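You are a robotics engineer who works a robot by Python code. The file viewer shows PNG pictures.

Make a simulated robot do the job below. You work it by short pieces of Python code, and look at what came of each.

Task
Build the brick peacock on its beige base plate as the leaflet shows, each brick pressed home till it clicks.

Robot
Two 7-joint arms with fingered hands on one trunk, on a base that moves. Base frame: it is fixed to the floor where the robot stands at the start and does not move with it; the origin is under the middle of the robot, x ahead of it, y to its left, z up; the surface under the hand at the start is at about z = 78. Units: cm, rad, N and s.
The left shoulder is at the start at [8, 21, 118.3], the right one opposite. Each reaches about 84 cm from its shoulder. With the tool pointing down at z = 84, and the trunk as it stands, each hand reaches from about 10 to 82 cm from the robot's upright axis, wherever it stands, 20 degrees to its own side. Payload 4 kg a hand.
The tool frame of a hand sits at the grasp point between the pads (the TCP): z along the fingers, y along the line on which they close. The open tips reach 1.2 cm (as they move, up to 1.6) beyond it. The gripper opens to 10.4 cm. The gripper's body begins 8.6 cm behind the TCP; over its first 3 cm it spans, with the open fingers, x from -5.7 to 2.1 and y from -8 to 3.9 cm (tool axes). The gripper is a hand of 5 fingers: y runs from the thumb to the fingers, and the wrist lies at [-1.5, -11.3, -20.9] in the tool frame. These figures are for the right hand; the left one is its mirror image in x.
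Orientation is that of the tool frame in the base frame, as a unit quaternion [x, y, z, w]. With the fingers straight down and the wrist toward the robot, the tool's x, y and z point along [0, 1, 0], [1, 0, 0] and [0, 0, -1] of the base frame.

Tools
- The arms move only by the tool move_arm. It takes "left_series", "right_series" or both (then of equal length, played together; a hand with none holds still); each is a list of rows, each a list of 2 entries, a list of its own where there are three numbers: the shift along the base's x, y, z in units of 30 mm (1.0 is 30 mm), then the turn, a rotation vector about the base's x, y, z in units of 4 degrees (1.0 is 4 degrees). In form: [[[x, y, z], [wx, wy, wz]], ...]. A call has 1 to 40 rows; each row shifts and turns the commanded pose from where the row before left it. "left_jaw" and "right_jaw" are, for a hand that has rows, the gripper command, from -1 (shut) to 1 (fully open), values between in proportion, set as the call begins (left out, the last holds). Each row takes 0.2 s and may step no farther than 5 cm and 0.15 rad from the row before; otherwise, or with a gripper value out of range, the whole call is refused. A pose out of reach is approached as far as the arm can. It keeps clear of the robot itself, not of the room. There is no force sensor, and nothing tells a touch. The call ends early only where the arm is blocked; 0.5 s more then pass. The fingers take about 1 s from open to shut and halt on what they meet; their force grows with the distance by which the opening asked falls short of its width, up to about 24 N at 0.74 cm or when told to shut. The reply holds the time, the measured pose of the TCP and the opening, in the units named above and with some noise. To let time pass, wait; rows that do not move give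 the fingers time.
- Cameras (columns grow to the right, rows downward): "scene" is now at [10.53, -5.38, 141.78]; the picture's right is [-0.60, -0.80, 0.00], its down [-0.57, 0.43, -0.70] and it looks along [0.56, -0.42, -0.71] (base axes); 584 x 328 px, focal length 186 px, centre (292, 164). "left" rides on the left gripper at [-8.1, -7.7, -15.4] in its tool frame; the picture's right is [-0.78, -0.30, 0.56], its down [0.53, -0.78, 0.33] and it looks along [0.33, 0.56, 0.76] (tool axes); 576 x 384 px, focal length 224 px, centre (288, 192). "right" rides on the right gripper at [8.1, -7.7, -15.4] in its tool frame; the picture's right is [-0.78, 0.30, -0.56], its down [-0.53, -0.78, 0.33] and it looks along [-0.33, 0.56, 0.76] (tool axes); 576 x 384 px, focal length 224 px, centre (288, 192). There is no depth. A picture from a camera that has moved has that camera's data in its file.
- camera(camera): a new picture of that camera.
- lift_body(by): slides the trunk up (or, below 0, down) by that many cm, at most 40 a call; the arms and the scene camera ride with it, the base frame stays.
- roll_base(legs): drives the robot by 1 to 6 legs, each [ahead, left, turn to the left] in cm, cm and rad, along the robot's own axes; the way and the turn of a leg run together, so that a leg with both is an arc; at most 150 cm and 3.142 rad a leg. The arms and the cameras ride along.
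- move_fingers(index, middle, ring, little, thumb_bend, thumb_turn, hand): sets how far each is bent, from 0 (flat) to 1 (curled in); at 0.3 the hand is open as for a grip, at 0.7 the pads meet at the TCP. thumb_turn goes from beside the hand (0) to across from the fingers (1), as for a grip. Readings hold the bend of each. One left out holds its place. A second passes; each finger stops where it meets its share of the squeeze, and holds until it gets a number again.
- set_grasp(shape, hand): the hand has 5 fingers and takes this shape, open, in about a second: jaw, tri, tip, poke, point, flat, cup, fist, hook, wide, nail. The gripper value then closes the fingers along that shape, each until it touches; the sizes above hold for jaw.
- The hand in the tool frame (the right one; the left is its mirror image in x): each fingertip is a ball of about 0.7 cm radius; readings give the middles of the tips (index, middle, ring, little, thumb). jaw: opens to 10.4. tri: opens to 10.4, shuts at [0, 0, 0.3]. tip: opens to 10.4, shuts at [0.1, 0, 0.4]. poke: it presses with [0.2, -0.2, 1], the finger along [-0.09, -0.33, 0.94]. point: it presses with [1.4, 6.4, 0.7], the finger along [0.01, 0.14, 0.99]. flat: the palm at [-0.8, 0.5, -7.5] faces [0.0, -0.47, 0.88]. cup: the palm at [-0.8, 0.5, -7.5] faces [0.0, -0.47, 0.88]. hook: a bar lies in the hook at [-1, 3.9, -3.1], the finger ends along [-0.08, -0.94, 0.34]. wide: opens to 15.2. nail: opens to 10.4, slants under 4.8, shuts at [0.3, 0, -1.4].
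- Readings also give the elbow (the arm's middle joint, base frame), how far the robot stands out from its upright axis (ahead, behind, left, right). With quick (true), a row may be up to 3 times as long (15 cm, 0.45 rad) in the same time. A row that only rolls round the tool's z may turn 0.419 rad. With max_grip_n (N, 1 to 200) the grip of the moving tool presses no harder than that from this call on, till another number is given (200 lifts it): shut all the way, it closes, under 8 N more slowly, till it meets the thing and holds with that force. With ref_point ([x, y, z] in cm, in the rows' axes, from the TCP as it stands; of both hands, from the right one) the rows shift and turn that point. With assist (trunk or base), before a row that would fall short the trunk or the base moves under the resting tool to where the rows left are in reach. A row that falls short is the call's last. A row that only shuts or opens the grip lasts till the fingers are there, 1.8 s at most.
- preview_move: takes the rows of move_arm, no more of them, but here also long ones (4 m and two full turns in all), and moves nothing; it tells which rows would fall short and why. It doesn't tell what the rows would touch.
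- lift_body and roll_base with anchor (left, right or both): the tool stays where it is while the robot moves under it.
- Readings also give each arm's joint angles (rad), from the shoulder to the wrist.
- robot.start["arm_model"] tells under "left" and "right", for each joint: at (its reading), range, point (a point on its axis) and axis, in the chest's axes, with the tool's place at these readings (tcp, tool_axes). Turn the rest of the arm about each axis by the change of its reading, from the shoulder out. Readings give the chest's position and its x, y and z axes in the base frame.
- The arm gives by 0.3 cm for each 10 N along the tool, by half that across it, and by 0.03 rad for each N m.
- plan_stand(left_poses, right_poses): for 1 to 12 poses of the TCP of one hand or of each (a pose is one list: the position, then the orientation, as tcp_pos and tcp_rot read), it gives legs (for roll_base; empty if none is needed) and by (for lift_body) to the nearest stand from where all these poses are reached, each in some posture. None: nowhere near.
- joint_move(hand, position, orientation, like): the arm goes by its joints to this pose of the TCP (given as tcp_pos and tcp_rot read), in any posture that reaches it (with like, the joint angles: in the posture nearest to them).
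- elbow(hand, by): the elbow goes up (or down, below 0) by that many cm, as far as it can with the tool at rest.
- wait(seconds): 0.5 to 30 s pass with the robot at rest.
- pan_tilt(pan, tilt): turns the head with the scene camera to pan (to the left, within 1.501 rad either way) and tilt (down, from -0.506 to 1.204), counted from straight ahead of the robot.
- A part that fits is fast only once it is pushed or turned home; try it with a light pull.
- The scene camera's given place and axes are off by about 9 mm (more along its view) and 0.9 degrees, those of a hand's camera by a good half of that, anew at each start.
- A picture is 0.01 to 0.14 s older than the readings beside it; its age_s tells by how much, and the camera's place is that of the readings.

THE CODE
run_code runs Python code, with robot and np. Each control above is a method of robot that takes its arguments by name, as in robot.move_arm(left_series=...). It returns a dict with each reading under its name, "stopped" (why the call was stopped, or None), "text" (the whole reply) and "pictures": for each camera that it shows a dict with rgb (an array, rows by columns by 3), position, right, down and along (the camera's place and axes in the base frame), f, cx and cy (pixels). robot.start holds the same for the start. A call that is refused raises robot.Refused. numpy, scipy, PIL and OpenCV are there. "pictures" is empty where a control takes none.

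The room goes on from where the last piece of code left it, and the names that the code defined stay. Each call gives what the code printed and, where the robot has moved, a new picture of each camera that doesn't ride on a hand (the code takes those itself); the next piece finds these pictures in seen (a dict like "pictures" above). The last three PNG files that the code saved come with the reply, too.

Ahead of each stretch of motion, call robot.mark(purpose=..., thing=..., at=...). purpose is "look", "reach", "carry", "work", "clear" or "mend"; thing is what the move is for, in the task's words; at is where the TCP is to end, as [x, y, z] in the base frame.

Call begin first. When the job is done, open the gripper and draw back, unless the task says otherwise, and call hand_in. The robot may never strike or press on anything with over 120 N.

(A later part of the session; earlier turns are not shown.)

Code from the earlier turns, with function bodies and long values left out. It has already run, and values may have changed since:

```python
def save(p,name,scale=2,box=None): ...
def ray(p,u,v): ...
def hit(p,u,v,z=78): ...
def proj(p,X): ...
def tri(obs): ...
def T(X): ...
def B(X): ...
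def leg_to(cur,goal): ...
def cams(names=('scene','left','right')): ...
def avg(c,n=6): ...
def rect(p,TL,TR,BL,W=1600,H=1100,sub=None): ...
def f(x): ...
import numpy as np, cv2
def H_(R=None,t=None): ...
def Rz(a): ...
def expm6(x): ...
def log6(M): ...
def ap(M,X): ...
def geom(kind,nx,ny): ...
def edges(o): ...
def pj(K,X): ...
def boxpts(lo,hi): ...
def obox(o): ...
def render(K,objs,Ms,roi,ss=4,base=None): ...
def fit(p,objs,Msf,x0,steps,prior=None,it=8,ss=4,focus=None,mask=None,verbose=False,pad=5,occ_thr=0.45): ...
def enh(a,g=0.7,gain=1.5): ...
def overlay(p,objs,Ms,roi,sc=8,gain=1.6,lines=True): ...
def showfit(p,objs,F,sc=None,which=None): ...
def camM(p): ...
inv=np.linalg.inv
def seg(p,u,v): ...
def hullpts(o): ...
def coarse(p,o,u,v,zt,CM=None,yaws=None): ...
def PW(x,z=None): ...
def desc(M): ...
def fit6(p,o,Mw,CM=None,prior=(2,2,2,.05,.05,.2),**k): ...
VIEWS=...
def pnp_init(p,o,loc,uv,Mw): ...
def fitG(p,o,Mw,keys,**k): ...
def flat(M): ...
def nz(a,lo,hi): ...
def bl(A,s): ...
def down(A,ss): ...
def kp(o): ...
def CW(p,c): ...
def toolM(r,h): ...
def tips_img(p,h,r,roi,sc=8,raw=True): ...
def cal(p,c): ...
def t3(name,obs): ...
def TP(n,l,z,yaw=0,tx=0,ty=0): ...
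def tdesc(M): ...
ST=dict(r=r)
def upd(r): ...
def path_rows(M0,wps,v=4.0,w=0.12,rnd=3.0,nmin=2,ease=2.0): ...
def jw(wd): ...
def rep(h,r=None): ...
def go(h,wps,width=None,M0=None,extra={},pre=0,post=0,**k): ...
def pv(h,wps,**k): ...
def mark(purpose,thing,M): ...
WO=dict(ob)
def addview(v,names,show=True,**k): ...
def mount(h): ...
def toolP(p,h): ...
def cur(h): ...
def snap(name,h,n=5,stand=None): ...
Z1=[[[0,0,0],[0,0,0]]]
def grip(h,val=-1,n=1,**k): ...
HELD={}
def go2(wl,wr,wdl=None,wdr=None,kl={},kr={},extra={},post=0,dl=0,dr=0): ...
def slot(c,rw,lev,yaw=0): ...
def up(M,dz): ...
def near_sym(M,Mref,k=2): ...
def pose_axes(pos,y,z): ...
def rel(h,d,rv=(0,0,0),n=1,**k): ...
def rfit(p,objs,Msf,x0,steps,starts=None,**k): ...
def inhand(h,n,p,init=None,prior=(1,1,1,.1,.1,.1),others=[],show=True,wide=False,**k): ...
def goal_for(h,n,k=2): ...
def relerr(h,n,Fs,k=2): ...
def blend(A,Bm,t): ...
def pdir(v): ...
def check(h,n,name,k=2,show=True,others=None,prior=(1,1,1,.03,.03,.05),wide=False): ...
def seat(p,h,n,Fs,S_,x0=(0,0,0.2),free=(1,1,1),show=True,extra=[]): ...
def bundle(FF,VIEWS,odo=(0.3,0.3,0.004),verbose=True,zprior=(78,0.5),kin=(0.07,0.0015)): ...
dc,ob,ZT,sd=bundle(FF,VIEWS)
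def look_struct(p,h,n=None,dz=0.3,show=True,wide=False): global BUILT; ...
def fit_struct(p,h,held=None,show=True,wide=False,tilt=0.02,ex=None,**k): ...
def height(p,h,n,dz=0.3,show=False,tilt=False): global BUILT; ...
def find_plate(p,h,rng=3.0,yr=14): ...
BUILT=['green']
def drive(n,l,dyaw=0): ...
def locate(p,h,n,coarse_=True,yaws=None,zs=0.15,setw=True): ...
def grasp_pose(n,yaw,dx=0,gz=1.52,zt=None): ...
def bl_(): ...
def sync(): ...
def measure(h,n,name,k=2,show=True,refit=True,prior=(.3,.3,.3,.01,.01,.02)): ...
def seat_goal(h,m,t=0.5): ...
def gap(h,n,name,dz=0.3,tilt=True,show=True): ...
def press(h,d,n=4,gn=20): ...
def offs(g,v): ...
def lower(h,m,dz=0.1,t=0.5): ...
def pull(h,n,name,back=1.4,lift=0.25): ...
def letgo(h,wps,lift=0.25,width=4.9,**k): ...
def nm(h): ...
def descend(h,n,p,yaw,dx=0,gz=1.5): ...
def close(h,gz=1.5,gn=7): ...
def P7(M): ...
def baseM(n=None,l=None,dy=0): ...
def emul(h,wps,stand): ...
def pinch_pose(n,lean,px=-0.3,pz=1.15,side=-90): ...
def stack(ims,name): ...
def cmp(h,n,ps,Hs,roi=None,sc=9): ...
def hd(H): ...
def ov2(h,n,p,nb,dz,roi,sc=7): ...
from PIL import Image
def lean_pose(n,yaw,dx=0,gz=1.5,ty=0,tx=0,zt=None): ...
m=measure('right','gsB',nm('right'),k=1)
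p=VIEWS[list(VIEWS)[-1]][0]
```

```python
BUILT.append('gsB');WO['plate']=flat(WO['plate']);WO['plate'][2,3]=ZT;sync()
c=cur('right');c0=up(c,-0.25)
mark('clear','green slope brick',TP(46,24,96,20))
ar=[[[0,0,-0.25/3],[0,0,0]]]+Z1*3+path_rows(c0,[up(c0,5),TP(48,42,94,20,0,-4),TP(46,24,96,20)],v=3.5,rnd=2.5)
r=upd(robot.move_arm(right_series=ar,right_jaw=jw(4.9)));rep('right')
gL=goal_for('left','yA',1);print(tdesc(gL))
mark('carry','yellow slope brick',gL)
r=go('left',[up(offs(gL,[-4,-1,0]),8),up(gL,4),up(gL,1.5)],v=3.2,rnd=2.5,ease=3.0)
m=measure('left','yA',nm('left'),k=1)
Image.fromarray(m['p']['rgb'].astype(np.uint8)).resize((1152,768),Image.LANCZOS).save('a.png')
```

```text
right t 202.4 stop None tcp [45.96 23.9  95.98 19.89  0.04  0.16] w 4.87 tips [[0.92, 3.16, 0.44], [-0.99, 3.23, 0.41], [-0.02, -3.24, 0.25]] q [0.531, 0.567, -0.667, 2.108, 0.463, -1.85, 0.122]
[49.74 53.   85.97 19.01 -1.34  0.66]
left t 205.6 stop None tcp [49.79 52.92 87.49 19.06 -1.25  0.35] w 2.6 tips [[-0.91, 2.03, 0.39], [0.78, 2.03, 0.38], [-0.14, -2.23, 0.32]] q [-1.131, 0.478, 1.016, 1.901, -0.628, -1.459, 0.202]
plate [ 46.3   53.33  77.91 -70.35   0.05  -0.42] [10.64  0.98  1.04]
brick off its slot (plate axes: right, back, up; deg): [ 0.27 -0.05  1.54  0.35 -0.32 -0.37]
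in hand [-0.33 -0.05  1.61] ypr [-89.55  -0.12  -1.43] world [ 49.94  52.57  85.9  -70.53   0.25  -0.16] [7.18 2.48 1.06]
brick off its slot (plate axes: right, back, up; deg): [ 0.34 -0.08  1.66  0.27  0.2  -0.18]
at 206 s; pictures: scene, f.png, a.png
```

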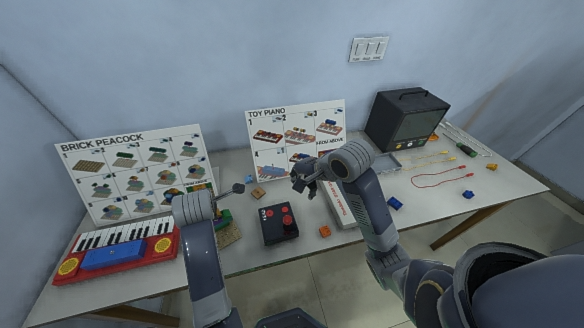

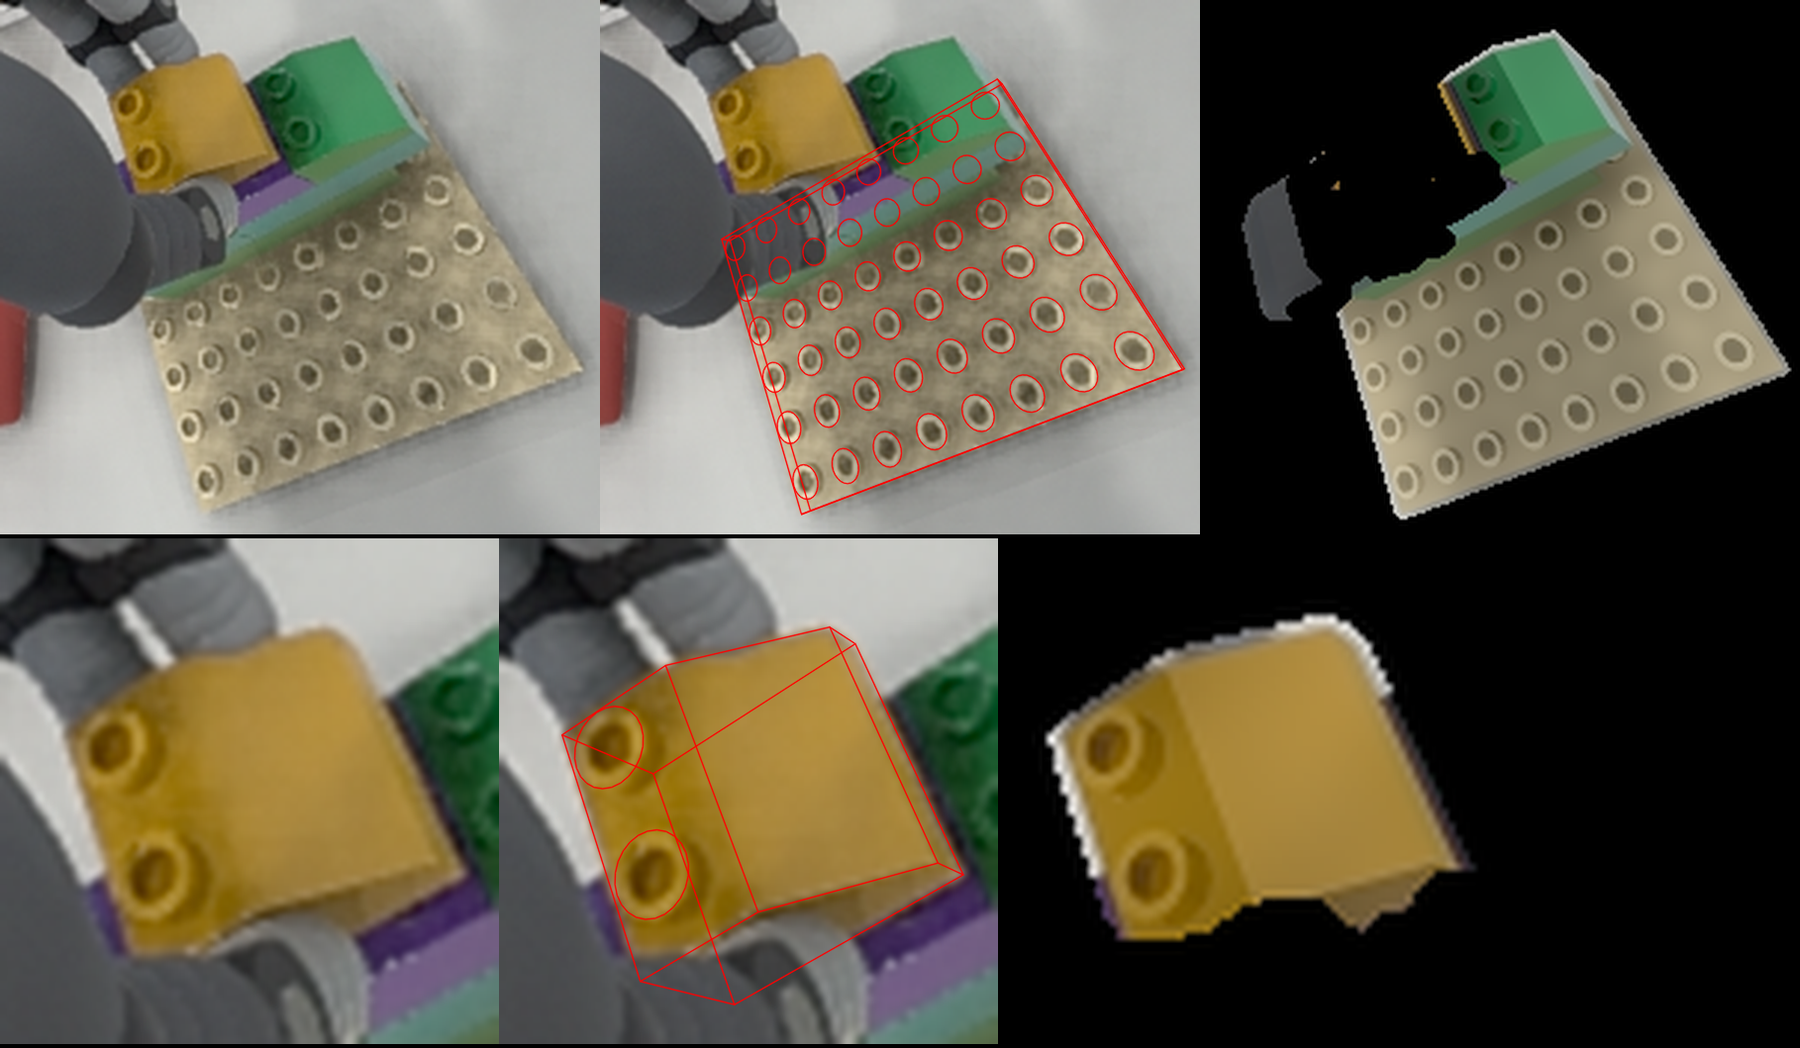

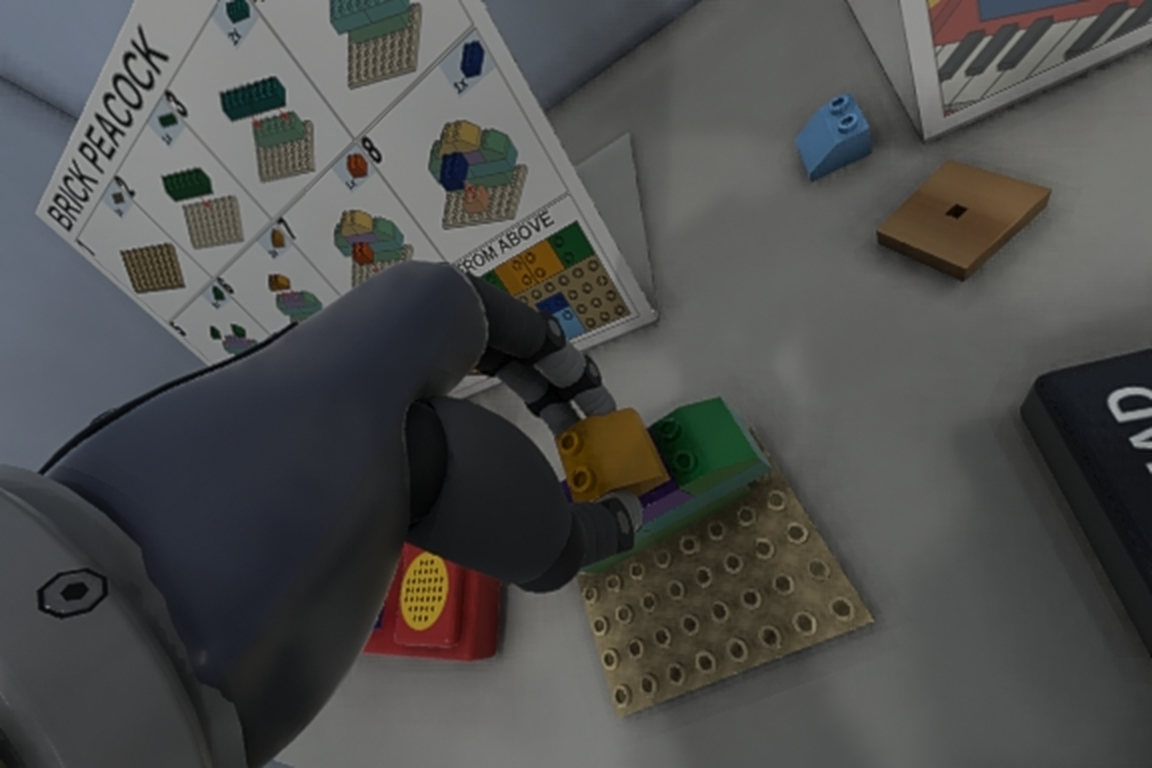

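```python
lower('left',m,dz=0.15,t=0.6)
d=gap('left','yA',nm('left'),dz=0.3)
m2=measure('left','yA',nm('left'),k=1)
```

```text
left t 207.4 stop None tcp [49.74 53.23 86.17 19.06 -1.    0.62] w 2.64 tips [[-0.91, 2.03, 0.39], [0.78, 2.03, 0.38], [-0.14, -2.23, 0.32]] q [-1.157, 0.447, 1.056, 1.885, -0.607, -1.422, 0.22]
plate [ 46.24  53.5   77.89 -70.39   0.22  -0.4 ] [10.22  0.97  0.85]
seat yA [-0.   -0.    0.37] [0. 0. 0.] [9.89 2.75 1.22]
  dz, tilt [ 0.35  0.47 -1.88]
chest tilt -0.0018 tool [49.73 53.39 86.18 19.07 -1.23  0.53]
plate [ 46.24  53.5   77.89 -70.38   0.24  -0.36] [10.03  0.96  0.94]
brick off its slot (plate axes: right, back, up; deg): [-0.06 -0.    0.29  0.2  -0.05 -0.16]
in hand [-0.31 -0.03  1.66] ypr [-89.43  -0.82  -1.63] world [ 49.82  53.12  84.52 -70.36  -0.3   -0.39] [7.29 2.38 1.07]
brick off its slot (plate axes: right, back, up; deg): [-0.06  0.01  0.3  -0.03 -0.55  0.02]
at 207 s; pictures: scene, h.png, f.png
```

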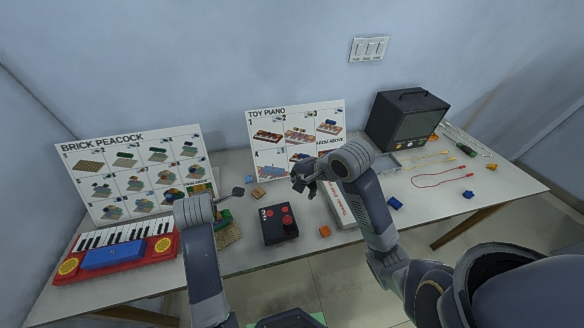

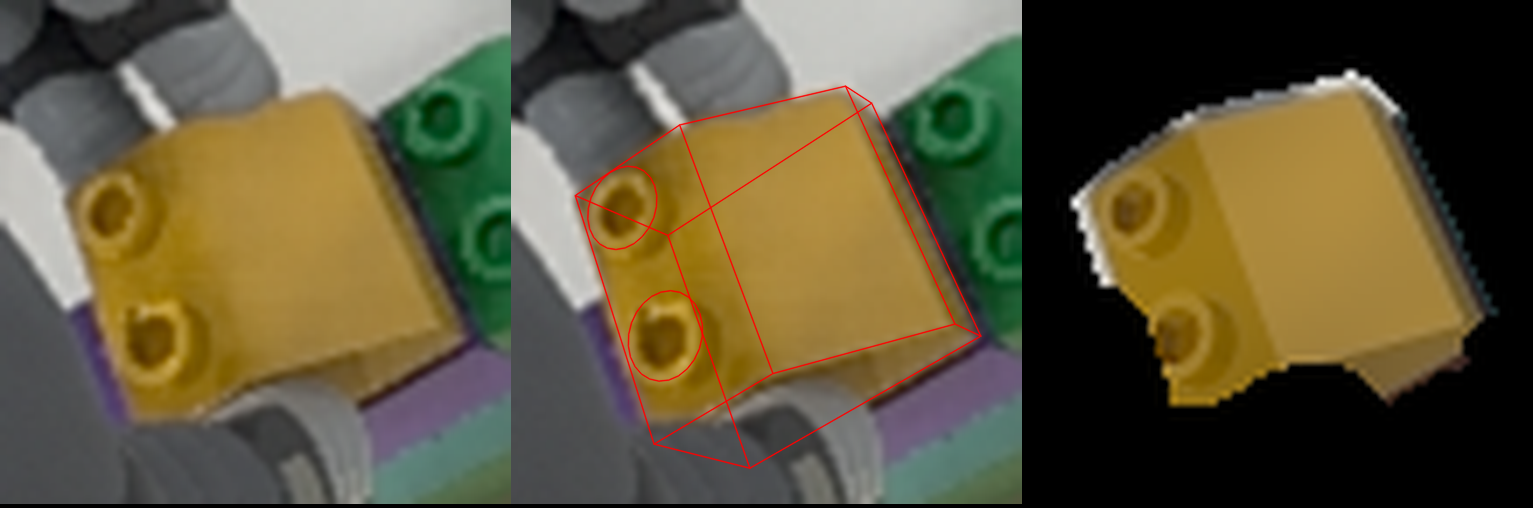

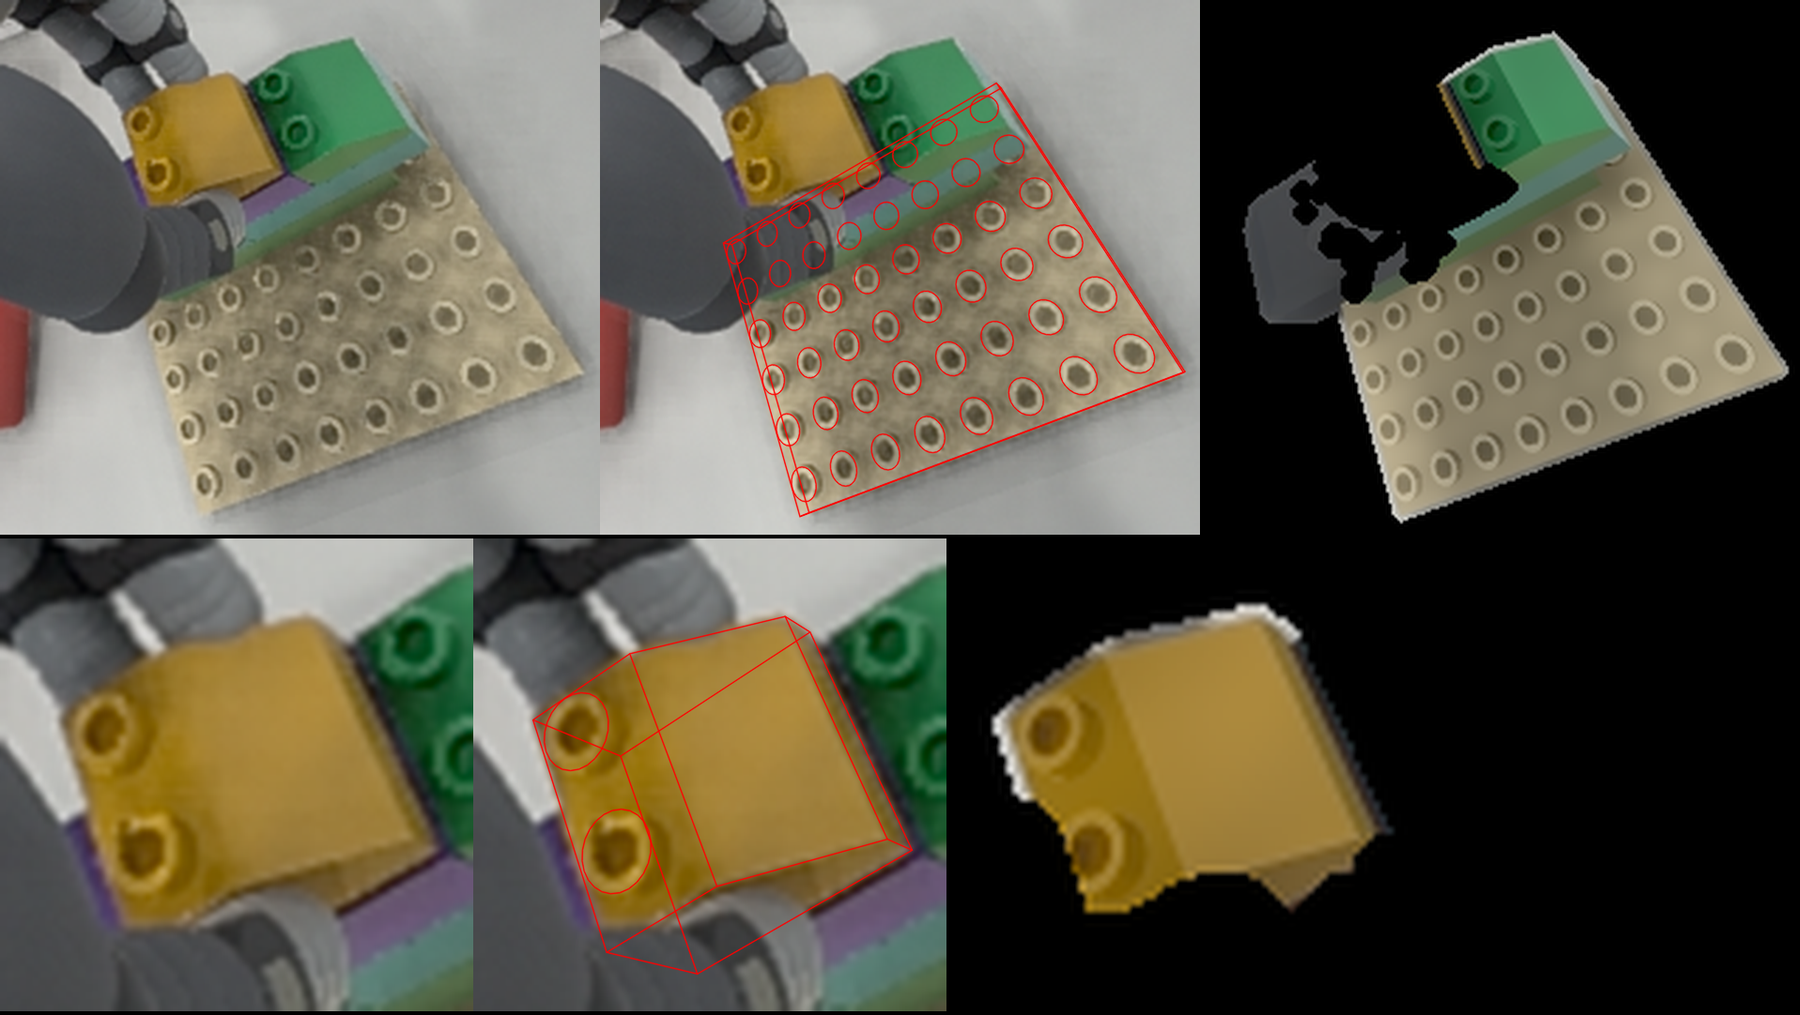

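```python
mark('work','yellow slope brick',up(cur('left'),-0.4))
press('left',1.3,gn=15)
d=gap('left','yA',nm('left'),dz=0.1)
```

```text
left t 208.6 stop None tcp [49.7  53.19 85.68 19.11 -1.62  0.54] w 2.72 tips [[-0.8, 1.89, 0.39], [0.74, 1.95, 0.29], [-0.16, -2.25, 0.15]] q [-1.164, 0.429, 1.061, 1.873, -0.599, -1.401, 0.239]
plate [ 46.36  53.25  77.88 -70.39   0.13  -0.07] [10.29  0.95  0.92]
seat yA [-0.   -0.    0.01] [0. 0. 0.] [8.36 2.95 1.31]
  dz, tilt [-0.    0.29 -1.22]
chest tilt -0.0002 tool [49.86 53.14 85.58 19.11 -1.64  0.54]
at 209 s; pictures: scene, h.png
```

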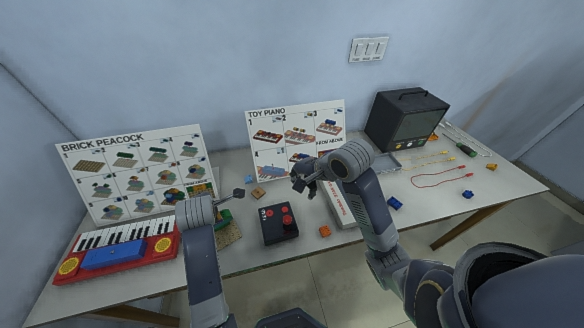

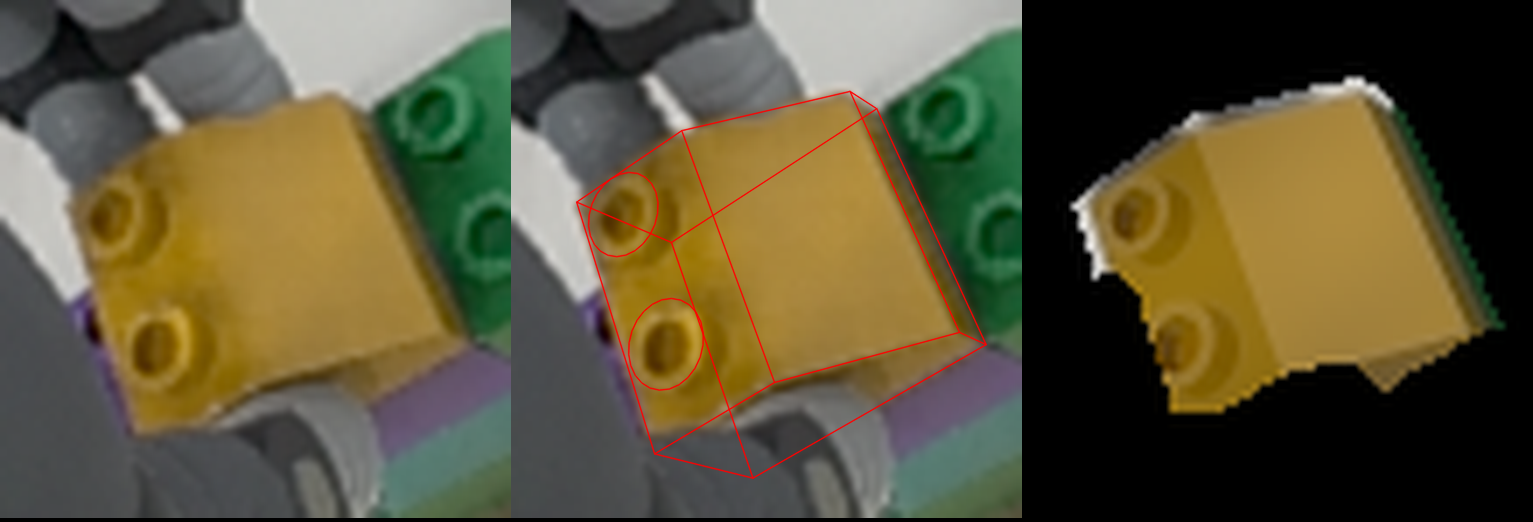

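```python
d=pull('left','yA',nm('left'),back=1.1,lift=0.25)
p=VIEWS[list(VIEWS)[-1]][0]
Image.fromarray(p['rgb'].astype(np.uint8)[170:380,220:500]).resize((1120,840),Image.LANCZOS).save('a.png')
for hh in ['left','right']:
    print(hh,[(np.round(j['range'],2).tolist()) for j in robot.start['arm_model'][hh]['joints']] if 'joints' in robot.start['arm_model'][hh] else robot.start['arm_model'][hh].keys())
```

```text
left t 209.7 stop None tcp [49.66 53.32 86.18 19.06 -1.    0.62] w 2.63 tips [[-0.96, 1.9, 0.36], [0.89, 1.89, 0.35], [-0.14, -2.2, 0.35]] q [-1.15, 0.447, 1.049, 1.883, -0.607, -1.429, 0.218]
plate [ 46.14  53.41  78.2  -70.18  -0.05  -0.28] [10.22  0.94  0.77]
seat yA [-0.   -0.    0.03] [0. 0. 0.] [9.96 2.85 1.39]
chest tilt -0.0022 tool [49.61 53.39 86.13 19.12 -0.96  0.75]
left dict_keys(['at', 'range', 'point', 'axis', 'slides', 'tcp', 'tool_axes'])
right dict_keys(['at', 'range', 'point', 'axis', 'slides', 'tcp', 'tool_axes'])
at 210 s; pictures: scene, a.png
```

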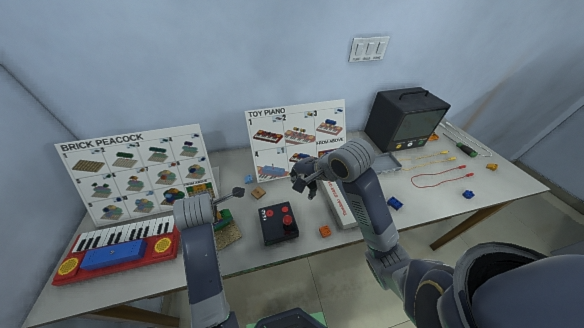

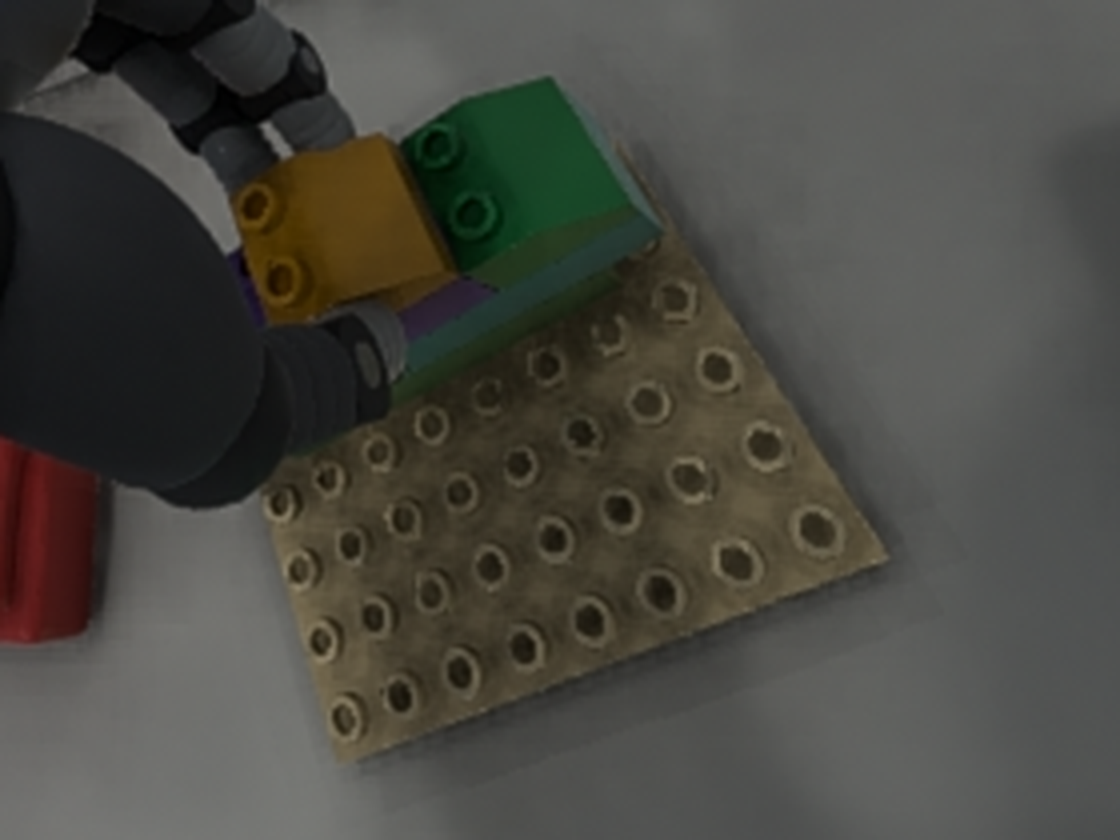

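```python
BUILT.append('yA');WO['plate']=flat(WO['plate']);WO['plate'][2,3]=ZT;sync()
print(robot.start['arm_model']['right']['range'])
gY=grasp_pose('yB',-62,dx=-0.38,gz=1.47,zt=ZT);gO=grasp_pose('round',-25,gz=1.47,zt=ZT);print(tdesc(gY),tdesc(gO))
for st in [(2,-38,0),(2,-42,0),(5,-38,0)]:
    emul('right',[up(gY,15),gY],st);emul('left',[up(gO,15),gO],st)
ps=robot.camera(camera='scene')['pictures']['scene'];pc=cal(ps,'scene')
print('table corners',T(hit(pc,551,191,ZT)),T(hit(pc,466,111,ZT)),'floor/wall',T(hit(pc,520,162,0)),T(hit(pc,583,215,0)))
Image.fromarray(ps['rgb']).resize((1752,984),Image.LANCZOS).save('c.png')
```

```text
[[-1.8675, 1.8675], [-1.15192, 2.16421], [-2.56563, 2.56563], [0.03491, 2.56563], [-2.86234, 2.86234], [-2.00713, 2.00713], [-3.00197, 3.00197]]
[ 48.95 -71.05  79.35 -62.14   0.     0.  ] [ 39.07 -45.25  79.35 -24.78   0.     0.  ]
(2, -38, 0) every row is in reach
(2, -38, 0) every row is in reach
(2, -42, 0) every row is in reach
(2, -42, 0) every row is in reach
(5, -38, 0) every row is in reach
(5, -38, 0) every row is in reach
table corners [ 32.23 -83.45  77.88] [  94.41 -105.75   77.88] floor/wall [  90.92 -241.37    0.  ] [  29.36 -225.48    0.  ]
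at 210 s; pictures: scene, c.png
```

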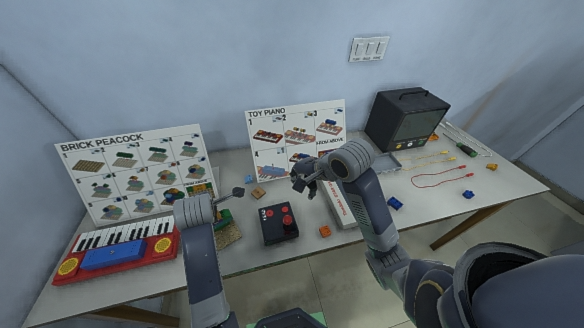

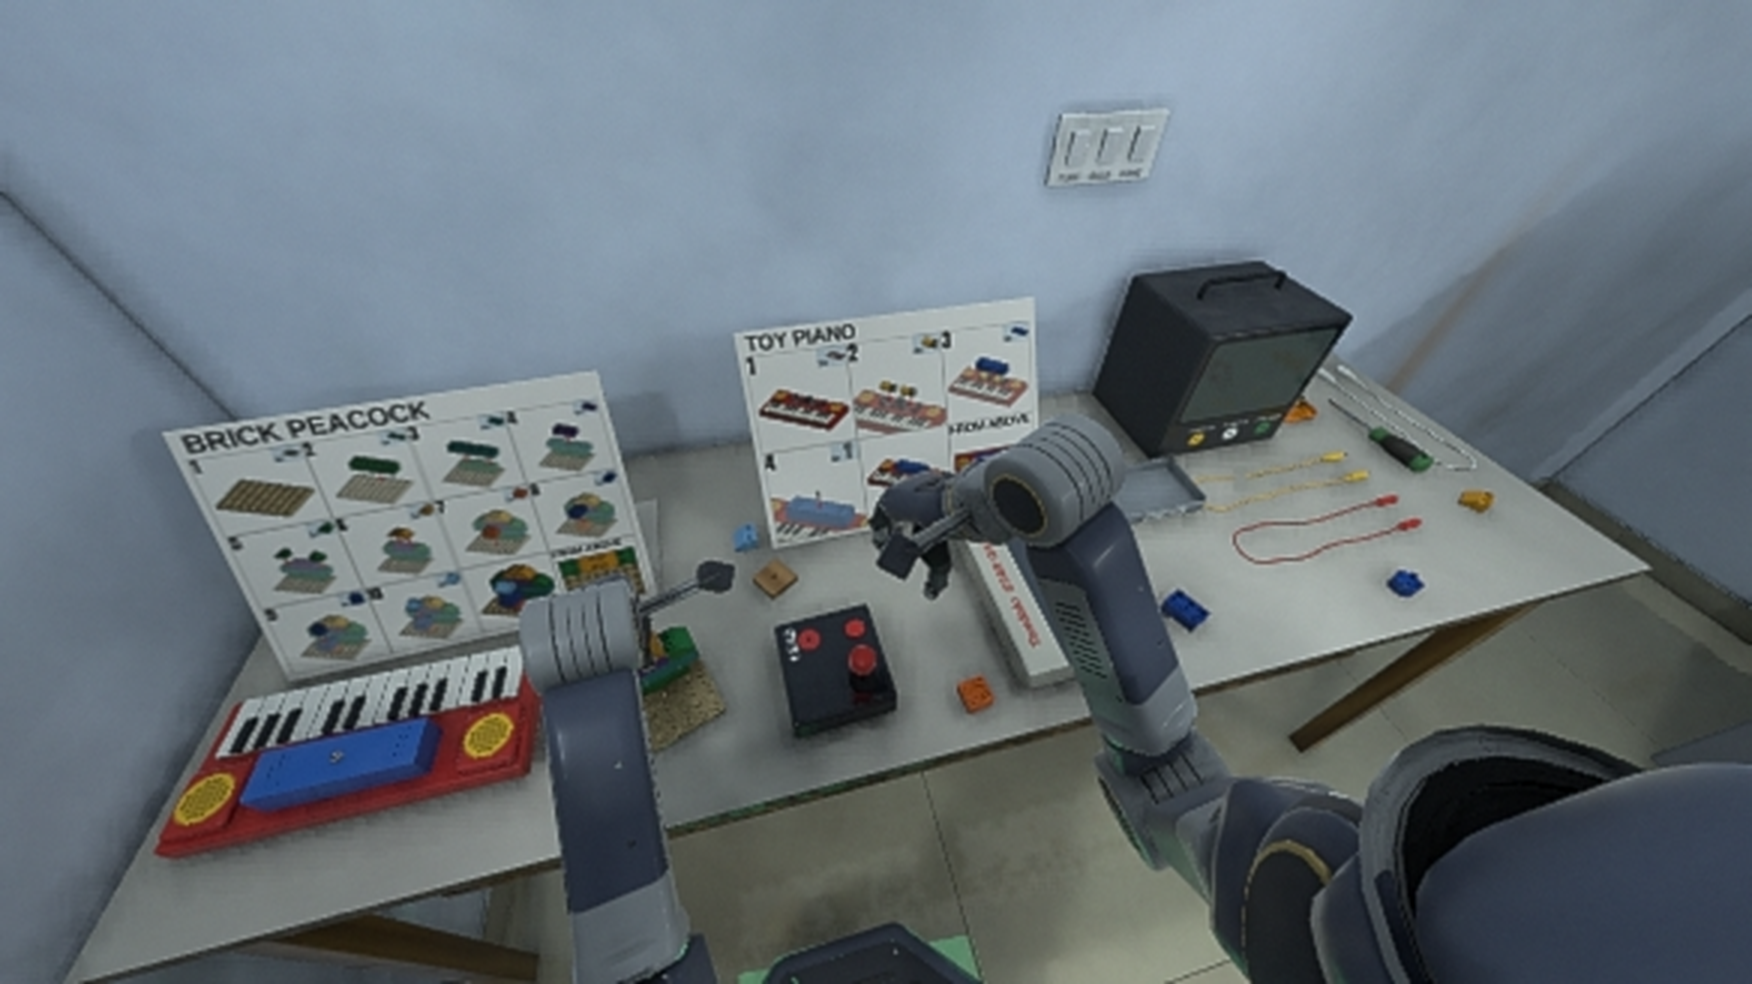

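```python
c0=up(cur('left'),-0.3)
mark('clear','yellow slope brick',TP(39.5,33,96,-25))
al=[[[0,0,-0.3/3],[0,0,0]]]+Z1*3+path_rows(c0,[up(c0,5),TP(46,46,96,5),TP(39.5,31,96,-25)],v=3.5,rnd=2.5)
ar=Z1*3+path_rows(cur('right'),[TP(49,4,95,-62)],v=3.0)
N=max(len(al),len(ar))
r=upd(robot.move_arm(left_series=al+Z1*(N-len(al)),right_series=ar+Z1*(N-len(ar)),left_jaw=jw(4.9)));rep('left');rep('right')
mark('reach','yellow slope brick',gY)
r=drive(2,-36,0)
print(tdesc(cur('left')),tdesc(cur('right')))
pl=snap(nm('left'),'left');pr=snap(nm('right'),'right')
Fl=locate(pl,'left','round',True,yaws=[45,55,65,75,85]);Fr=locate(pr,'right','yB',True,yaws=[20,28,36])
stack([Fl['im'],Fr['im']],'b.png')
Image.fromarray(np.hstack([pl['rgb'],pr['rgb']]).astype(np.uint8)).resize((1728,576),Image.LANCZOS).save('a.png')
```

```text
left t 214.1 stop None tcp [ 39.53  30.79  96.09 -24.67  -0.11  -0.01] w 4.81 tips [[-0.8, 3.1, 0.45], [0.81, 3.17, 0.43], [-0.03, -3.26, 0.32]] q [-1.417, 0.679, 0.716, 1.955, -0.576, -1.744, -0.082]
right t 214.1 stop None tcp [ 49.22   3.94  95.05 -61.61   0.22  -0.04] w 4.87 tips [[0.92, 3.16, 0.44], [-0.99, 3.23, 0.41], [-0.02, -3.24, 0.25]] q [0.375, 0.604, -0.312, 1.843, -0.394, -2.018, 0.752]
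base [  1.69 -36.41] -0.5932437666432671 None t 218.5 w 4.81 4.87
[ 39.53 -44.08  95.91 -25.17  -0.12  -0.06] [ 48.75 -70.84  95.09 -62.38   0.14  -0.06]
round left [ 39.23 -45.3   77.44  66.31] [7.63 1.85 1.1 ]
yB right [ 49.12 -70.64  77.74  28.3 ] [9.06 3.36 1.79]
at 219 s; pictures: scene, b.png, a.png
```

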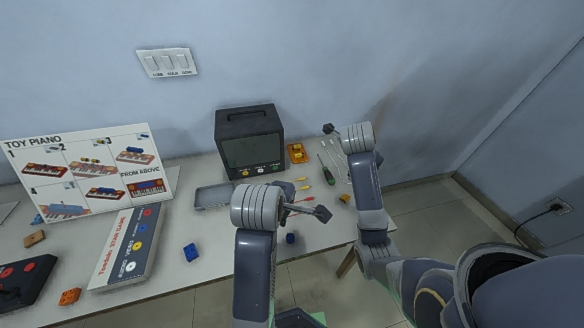

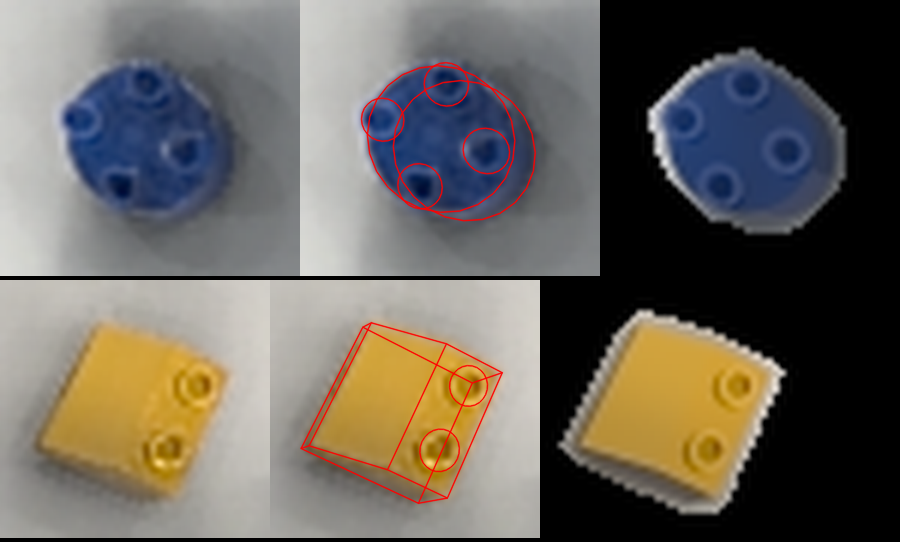

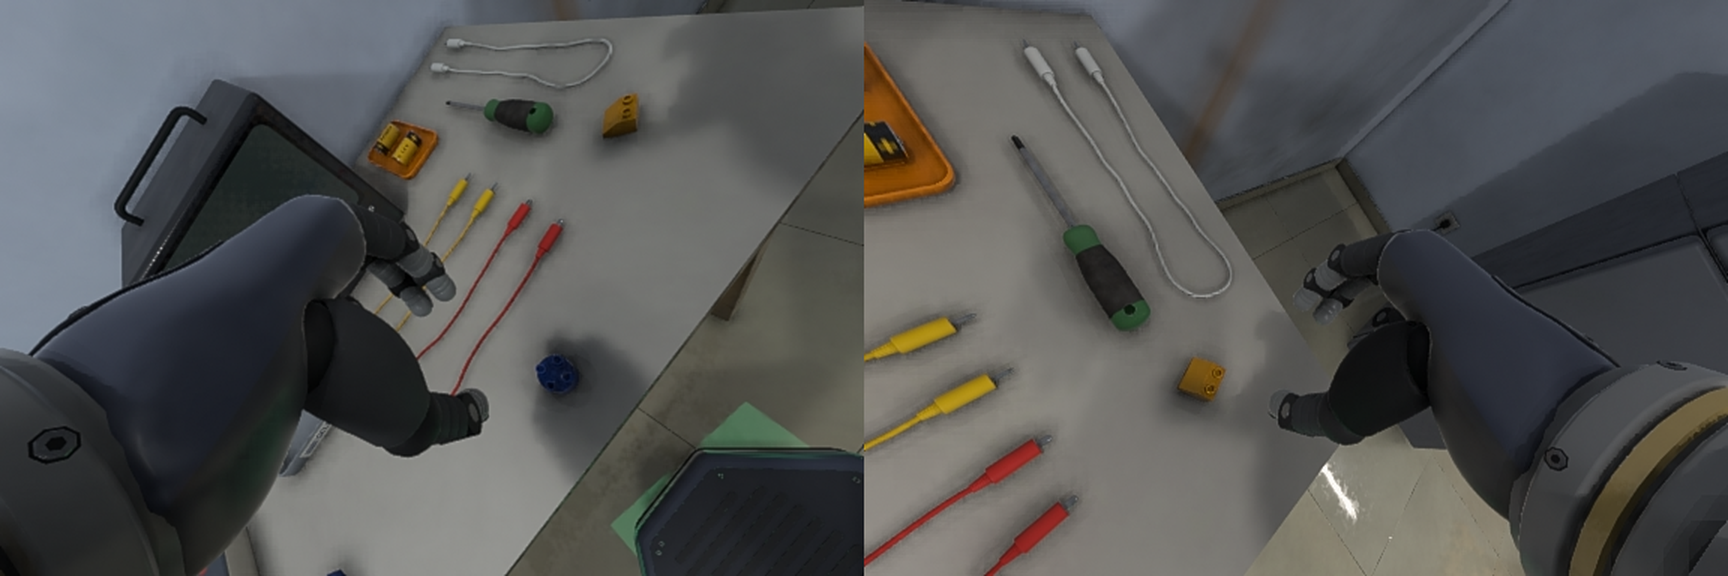

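```python
print(T(ST['r']['right_elbow']),T(ST['r']['left_elbow']))
gY=grasp_pose('yB',-62,dx=-0.38,gz=1.47,zt=ZT);gO=grasp_pose('round',-25,gz=1.47,zt=ZT)
r=go2([up(gO,3.2)],[up(gY,3.2)],kl=dict(v=3.0,ease=2.5),kr=dict(v=3.0,ease=2.5))
pl=snap(nm('left'),'left');pr=snap(nm('right'),'right')
Fl=locate(pl,'left','round',True);Fr=locate(pr,'right','yB',True)
stack([Fl['im'],Fr['im']],'b.png')
Image.fromarray(np.hstack([pl['rgb'],pr['rgb']]).astype(np.uint8)).resize((1728,576),Image.LANCZOS).save('a.png')
```

```text
[ 23.69 -63.27  92.5 ] [ 10.77 -33.36  94.04]
left t 220.3 stop None tcp [ 39.12 -45.49  82.65 -23.86   0.     0.  ] w 4.81 tips [[-0.8, 3.1, 0.45], [0.81, 3.17, 0.43], [-0.03, -3.26, 0.32]] q [-1.573, 0.323, 0.833, 1.791, -0.412, -1.368, 0.229]
right t 220.3 stop None tcp [ 48.8  -71.09  82.4  -61.75  -0.09   0.13] w 4.87 tips [[0.92, 3.16, 0.44], [-0.99, 3.23, 0.41], [-0.02, -3.24, 0.25]] q [0.394, 0.302, -0.321, 1.721, -0.438, -1.621, 0.895]
round left [ 39.16 -45.26  77.59  65.48] [8.26 1.55 1.03]
yB right [ 49.13 -70.77  77.87  28.25] [8.79 3.22 1.49]
at 220 s; pictures: scene, b.png, a.png
```

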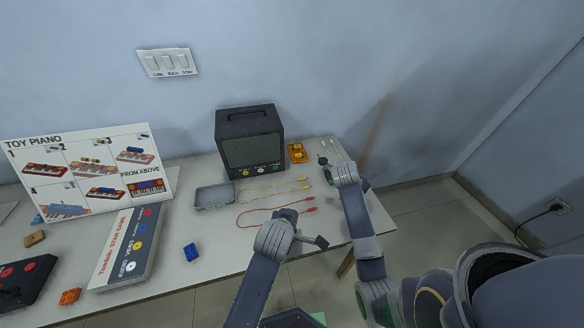

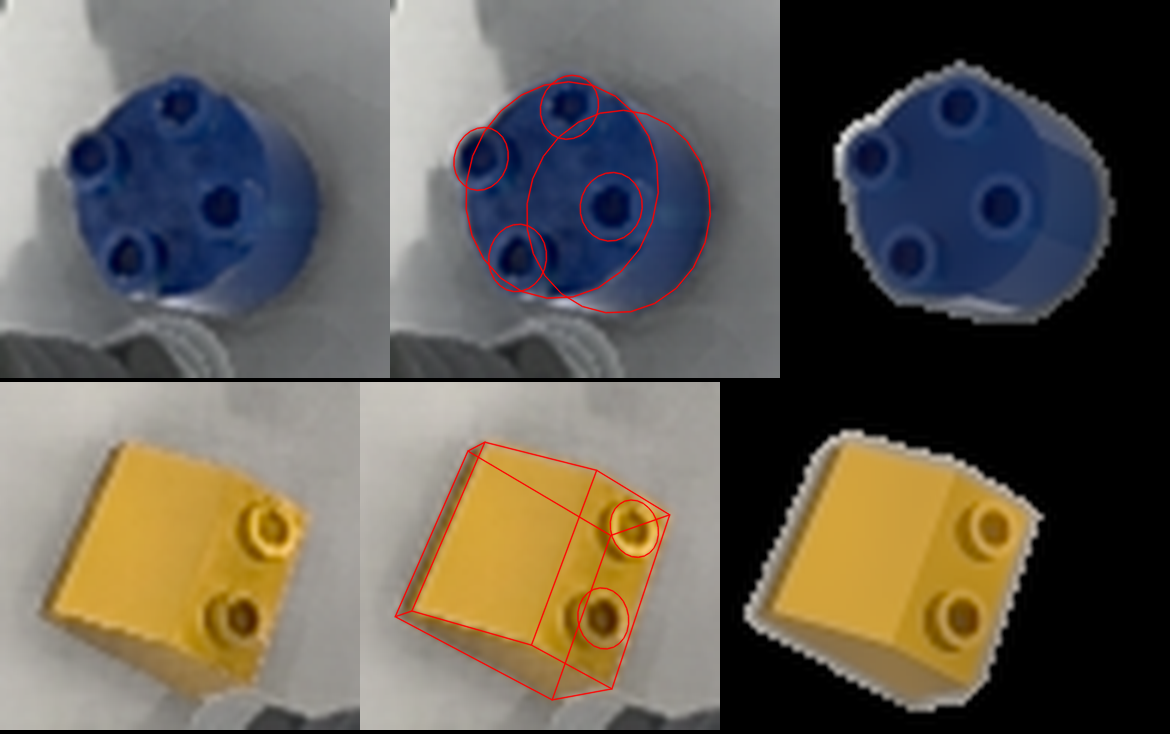

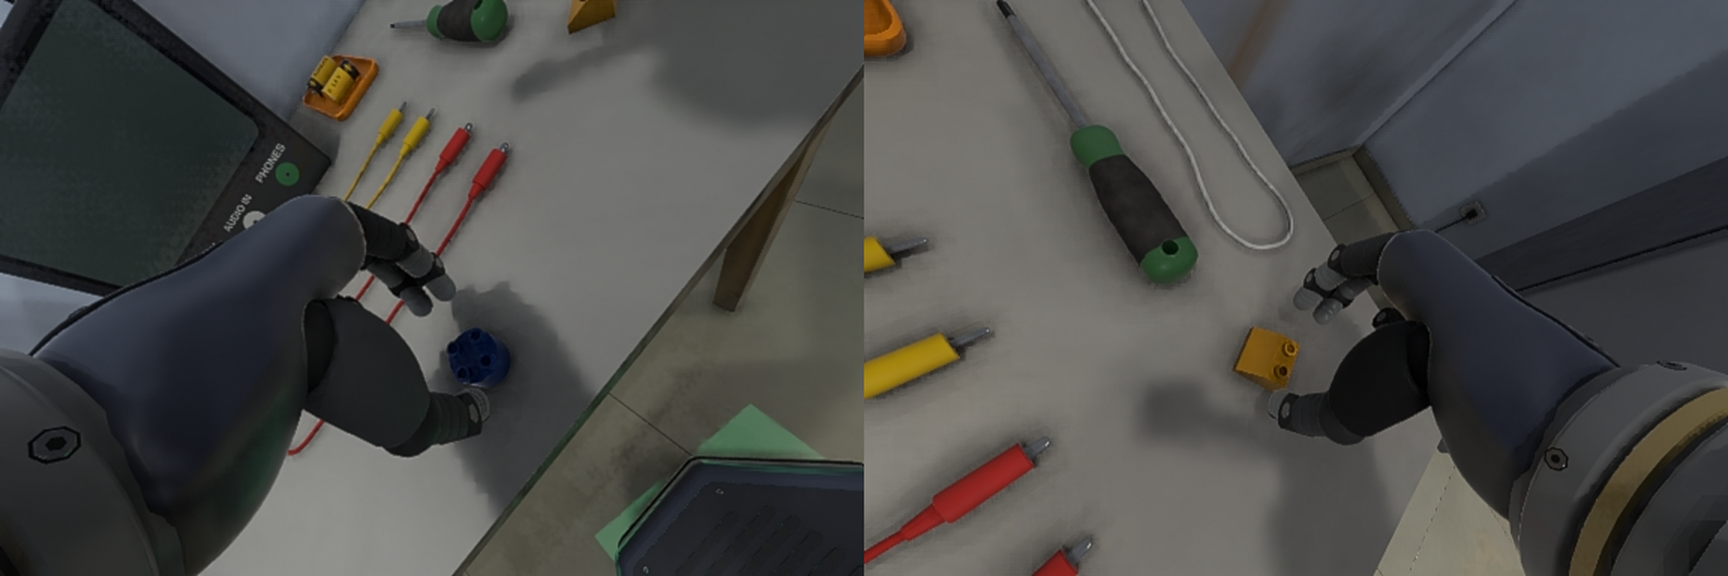

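```python
d=desc(WO['round']);WO['round']=PW([d[0],d[1],d[3]],ZT-0.03);Fl=locate(pl,'left','round',False,zs=0.005)
gY=grasp_pose('yB',-62,dx=-0.38,gz=1.45,zt=ZT-0.03);gO=grasp_pose('round',-25,gz=1.42,zt=ZT-0.03)
al=path_rows(toolP(pl,'left'),[up(gO,2.2),gO],v=1.4,rnd=.6);ar=path_rows(toolP(pr,'right'),[up(gY,2.2),gY],v=1.4,rnd=.6);N=max(len(al),len(ar))
r=upd(robot.move_arm(left_series=al+Z1*(N-len(al)),right_series=ar+Z1*(N-len(ar))));rep('left');rep('right')
pl=snap(nm('left'),'left');pr=snap(nm('right'),'right')
d=desc(WO['round']);WO['round']=PW([d[0],d[1],d[3]],ZT-0.03)
Fl=locate(pl,'left','round',False,zs=0.01);Fr=locate(pr,'right','yB',False)
HELD['left']=inv(toolP(pl,'left'))@Fl['W'];HELD['right']=inv(toolP(pr,'right'))@Fr['W'];print(HELD['left'][:3,3],HELD['right'][:3,3])
stack([Fl['im'],Fr['im']],'b.png')
```

```text
round left [ 39.03 -45.31  77.84  65.59] [8.95 1.63 1.06]
left t 221.9 stop None tcp [ 39.01 -45.5   79.41 -24.31   0.     0.  ] w 4.81 tips [[-0.8, 3.1, 0.45], [0.81, 3.17, 0.43], [-0.03, -3.26, 0.32]] q [-1.545, 0.243, 0.78, 1.73, -0.368, -1.279, 0.3]
right t 221.9 stop None tcp [ 48.73 -71.1   79.14 -61.39  -0.11   0.02] w 4.9 tips [[0.92, 3.16, 0.44], [-0.99, 3.23, 0.41], [-0.02, -3.24, 0.25]] q [0.394, 0.251, -0.323, 1.658, -0.456, -1.52, 0.934]
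round left [ 39.05 -45.39  77.8   65.8 ] [8.81 1.89 1.13]
yB right [ 49.04 -70.72  77.95  28.08] [9.68 3.3  1.78]
[ 0.04 -0.06  1.49] [ 0.39 -0.04  1.39]
at 222 s; pictures: scene, b.png
```

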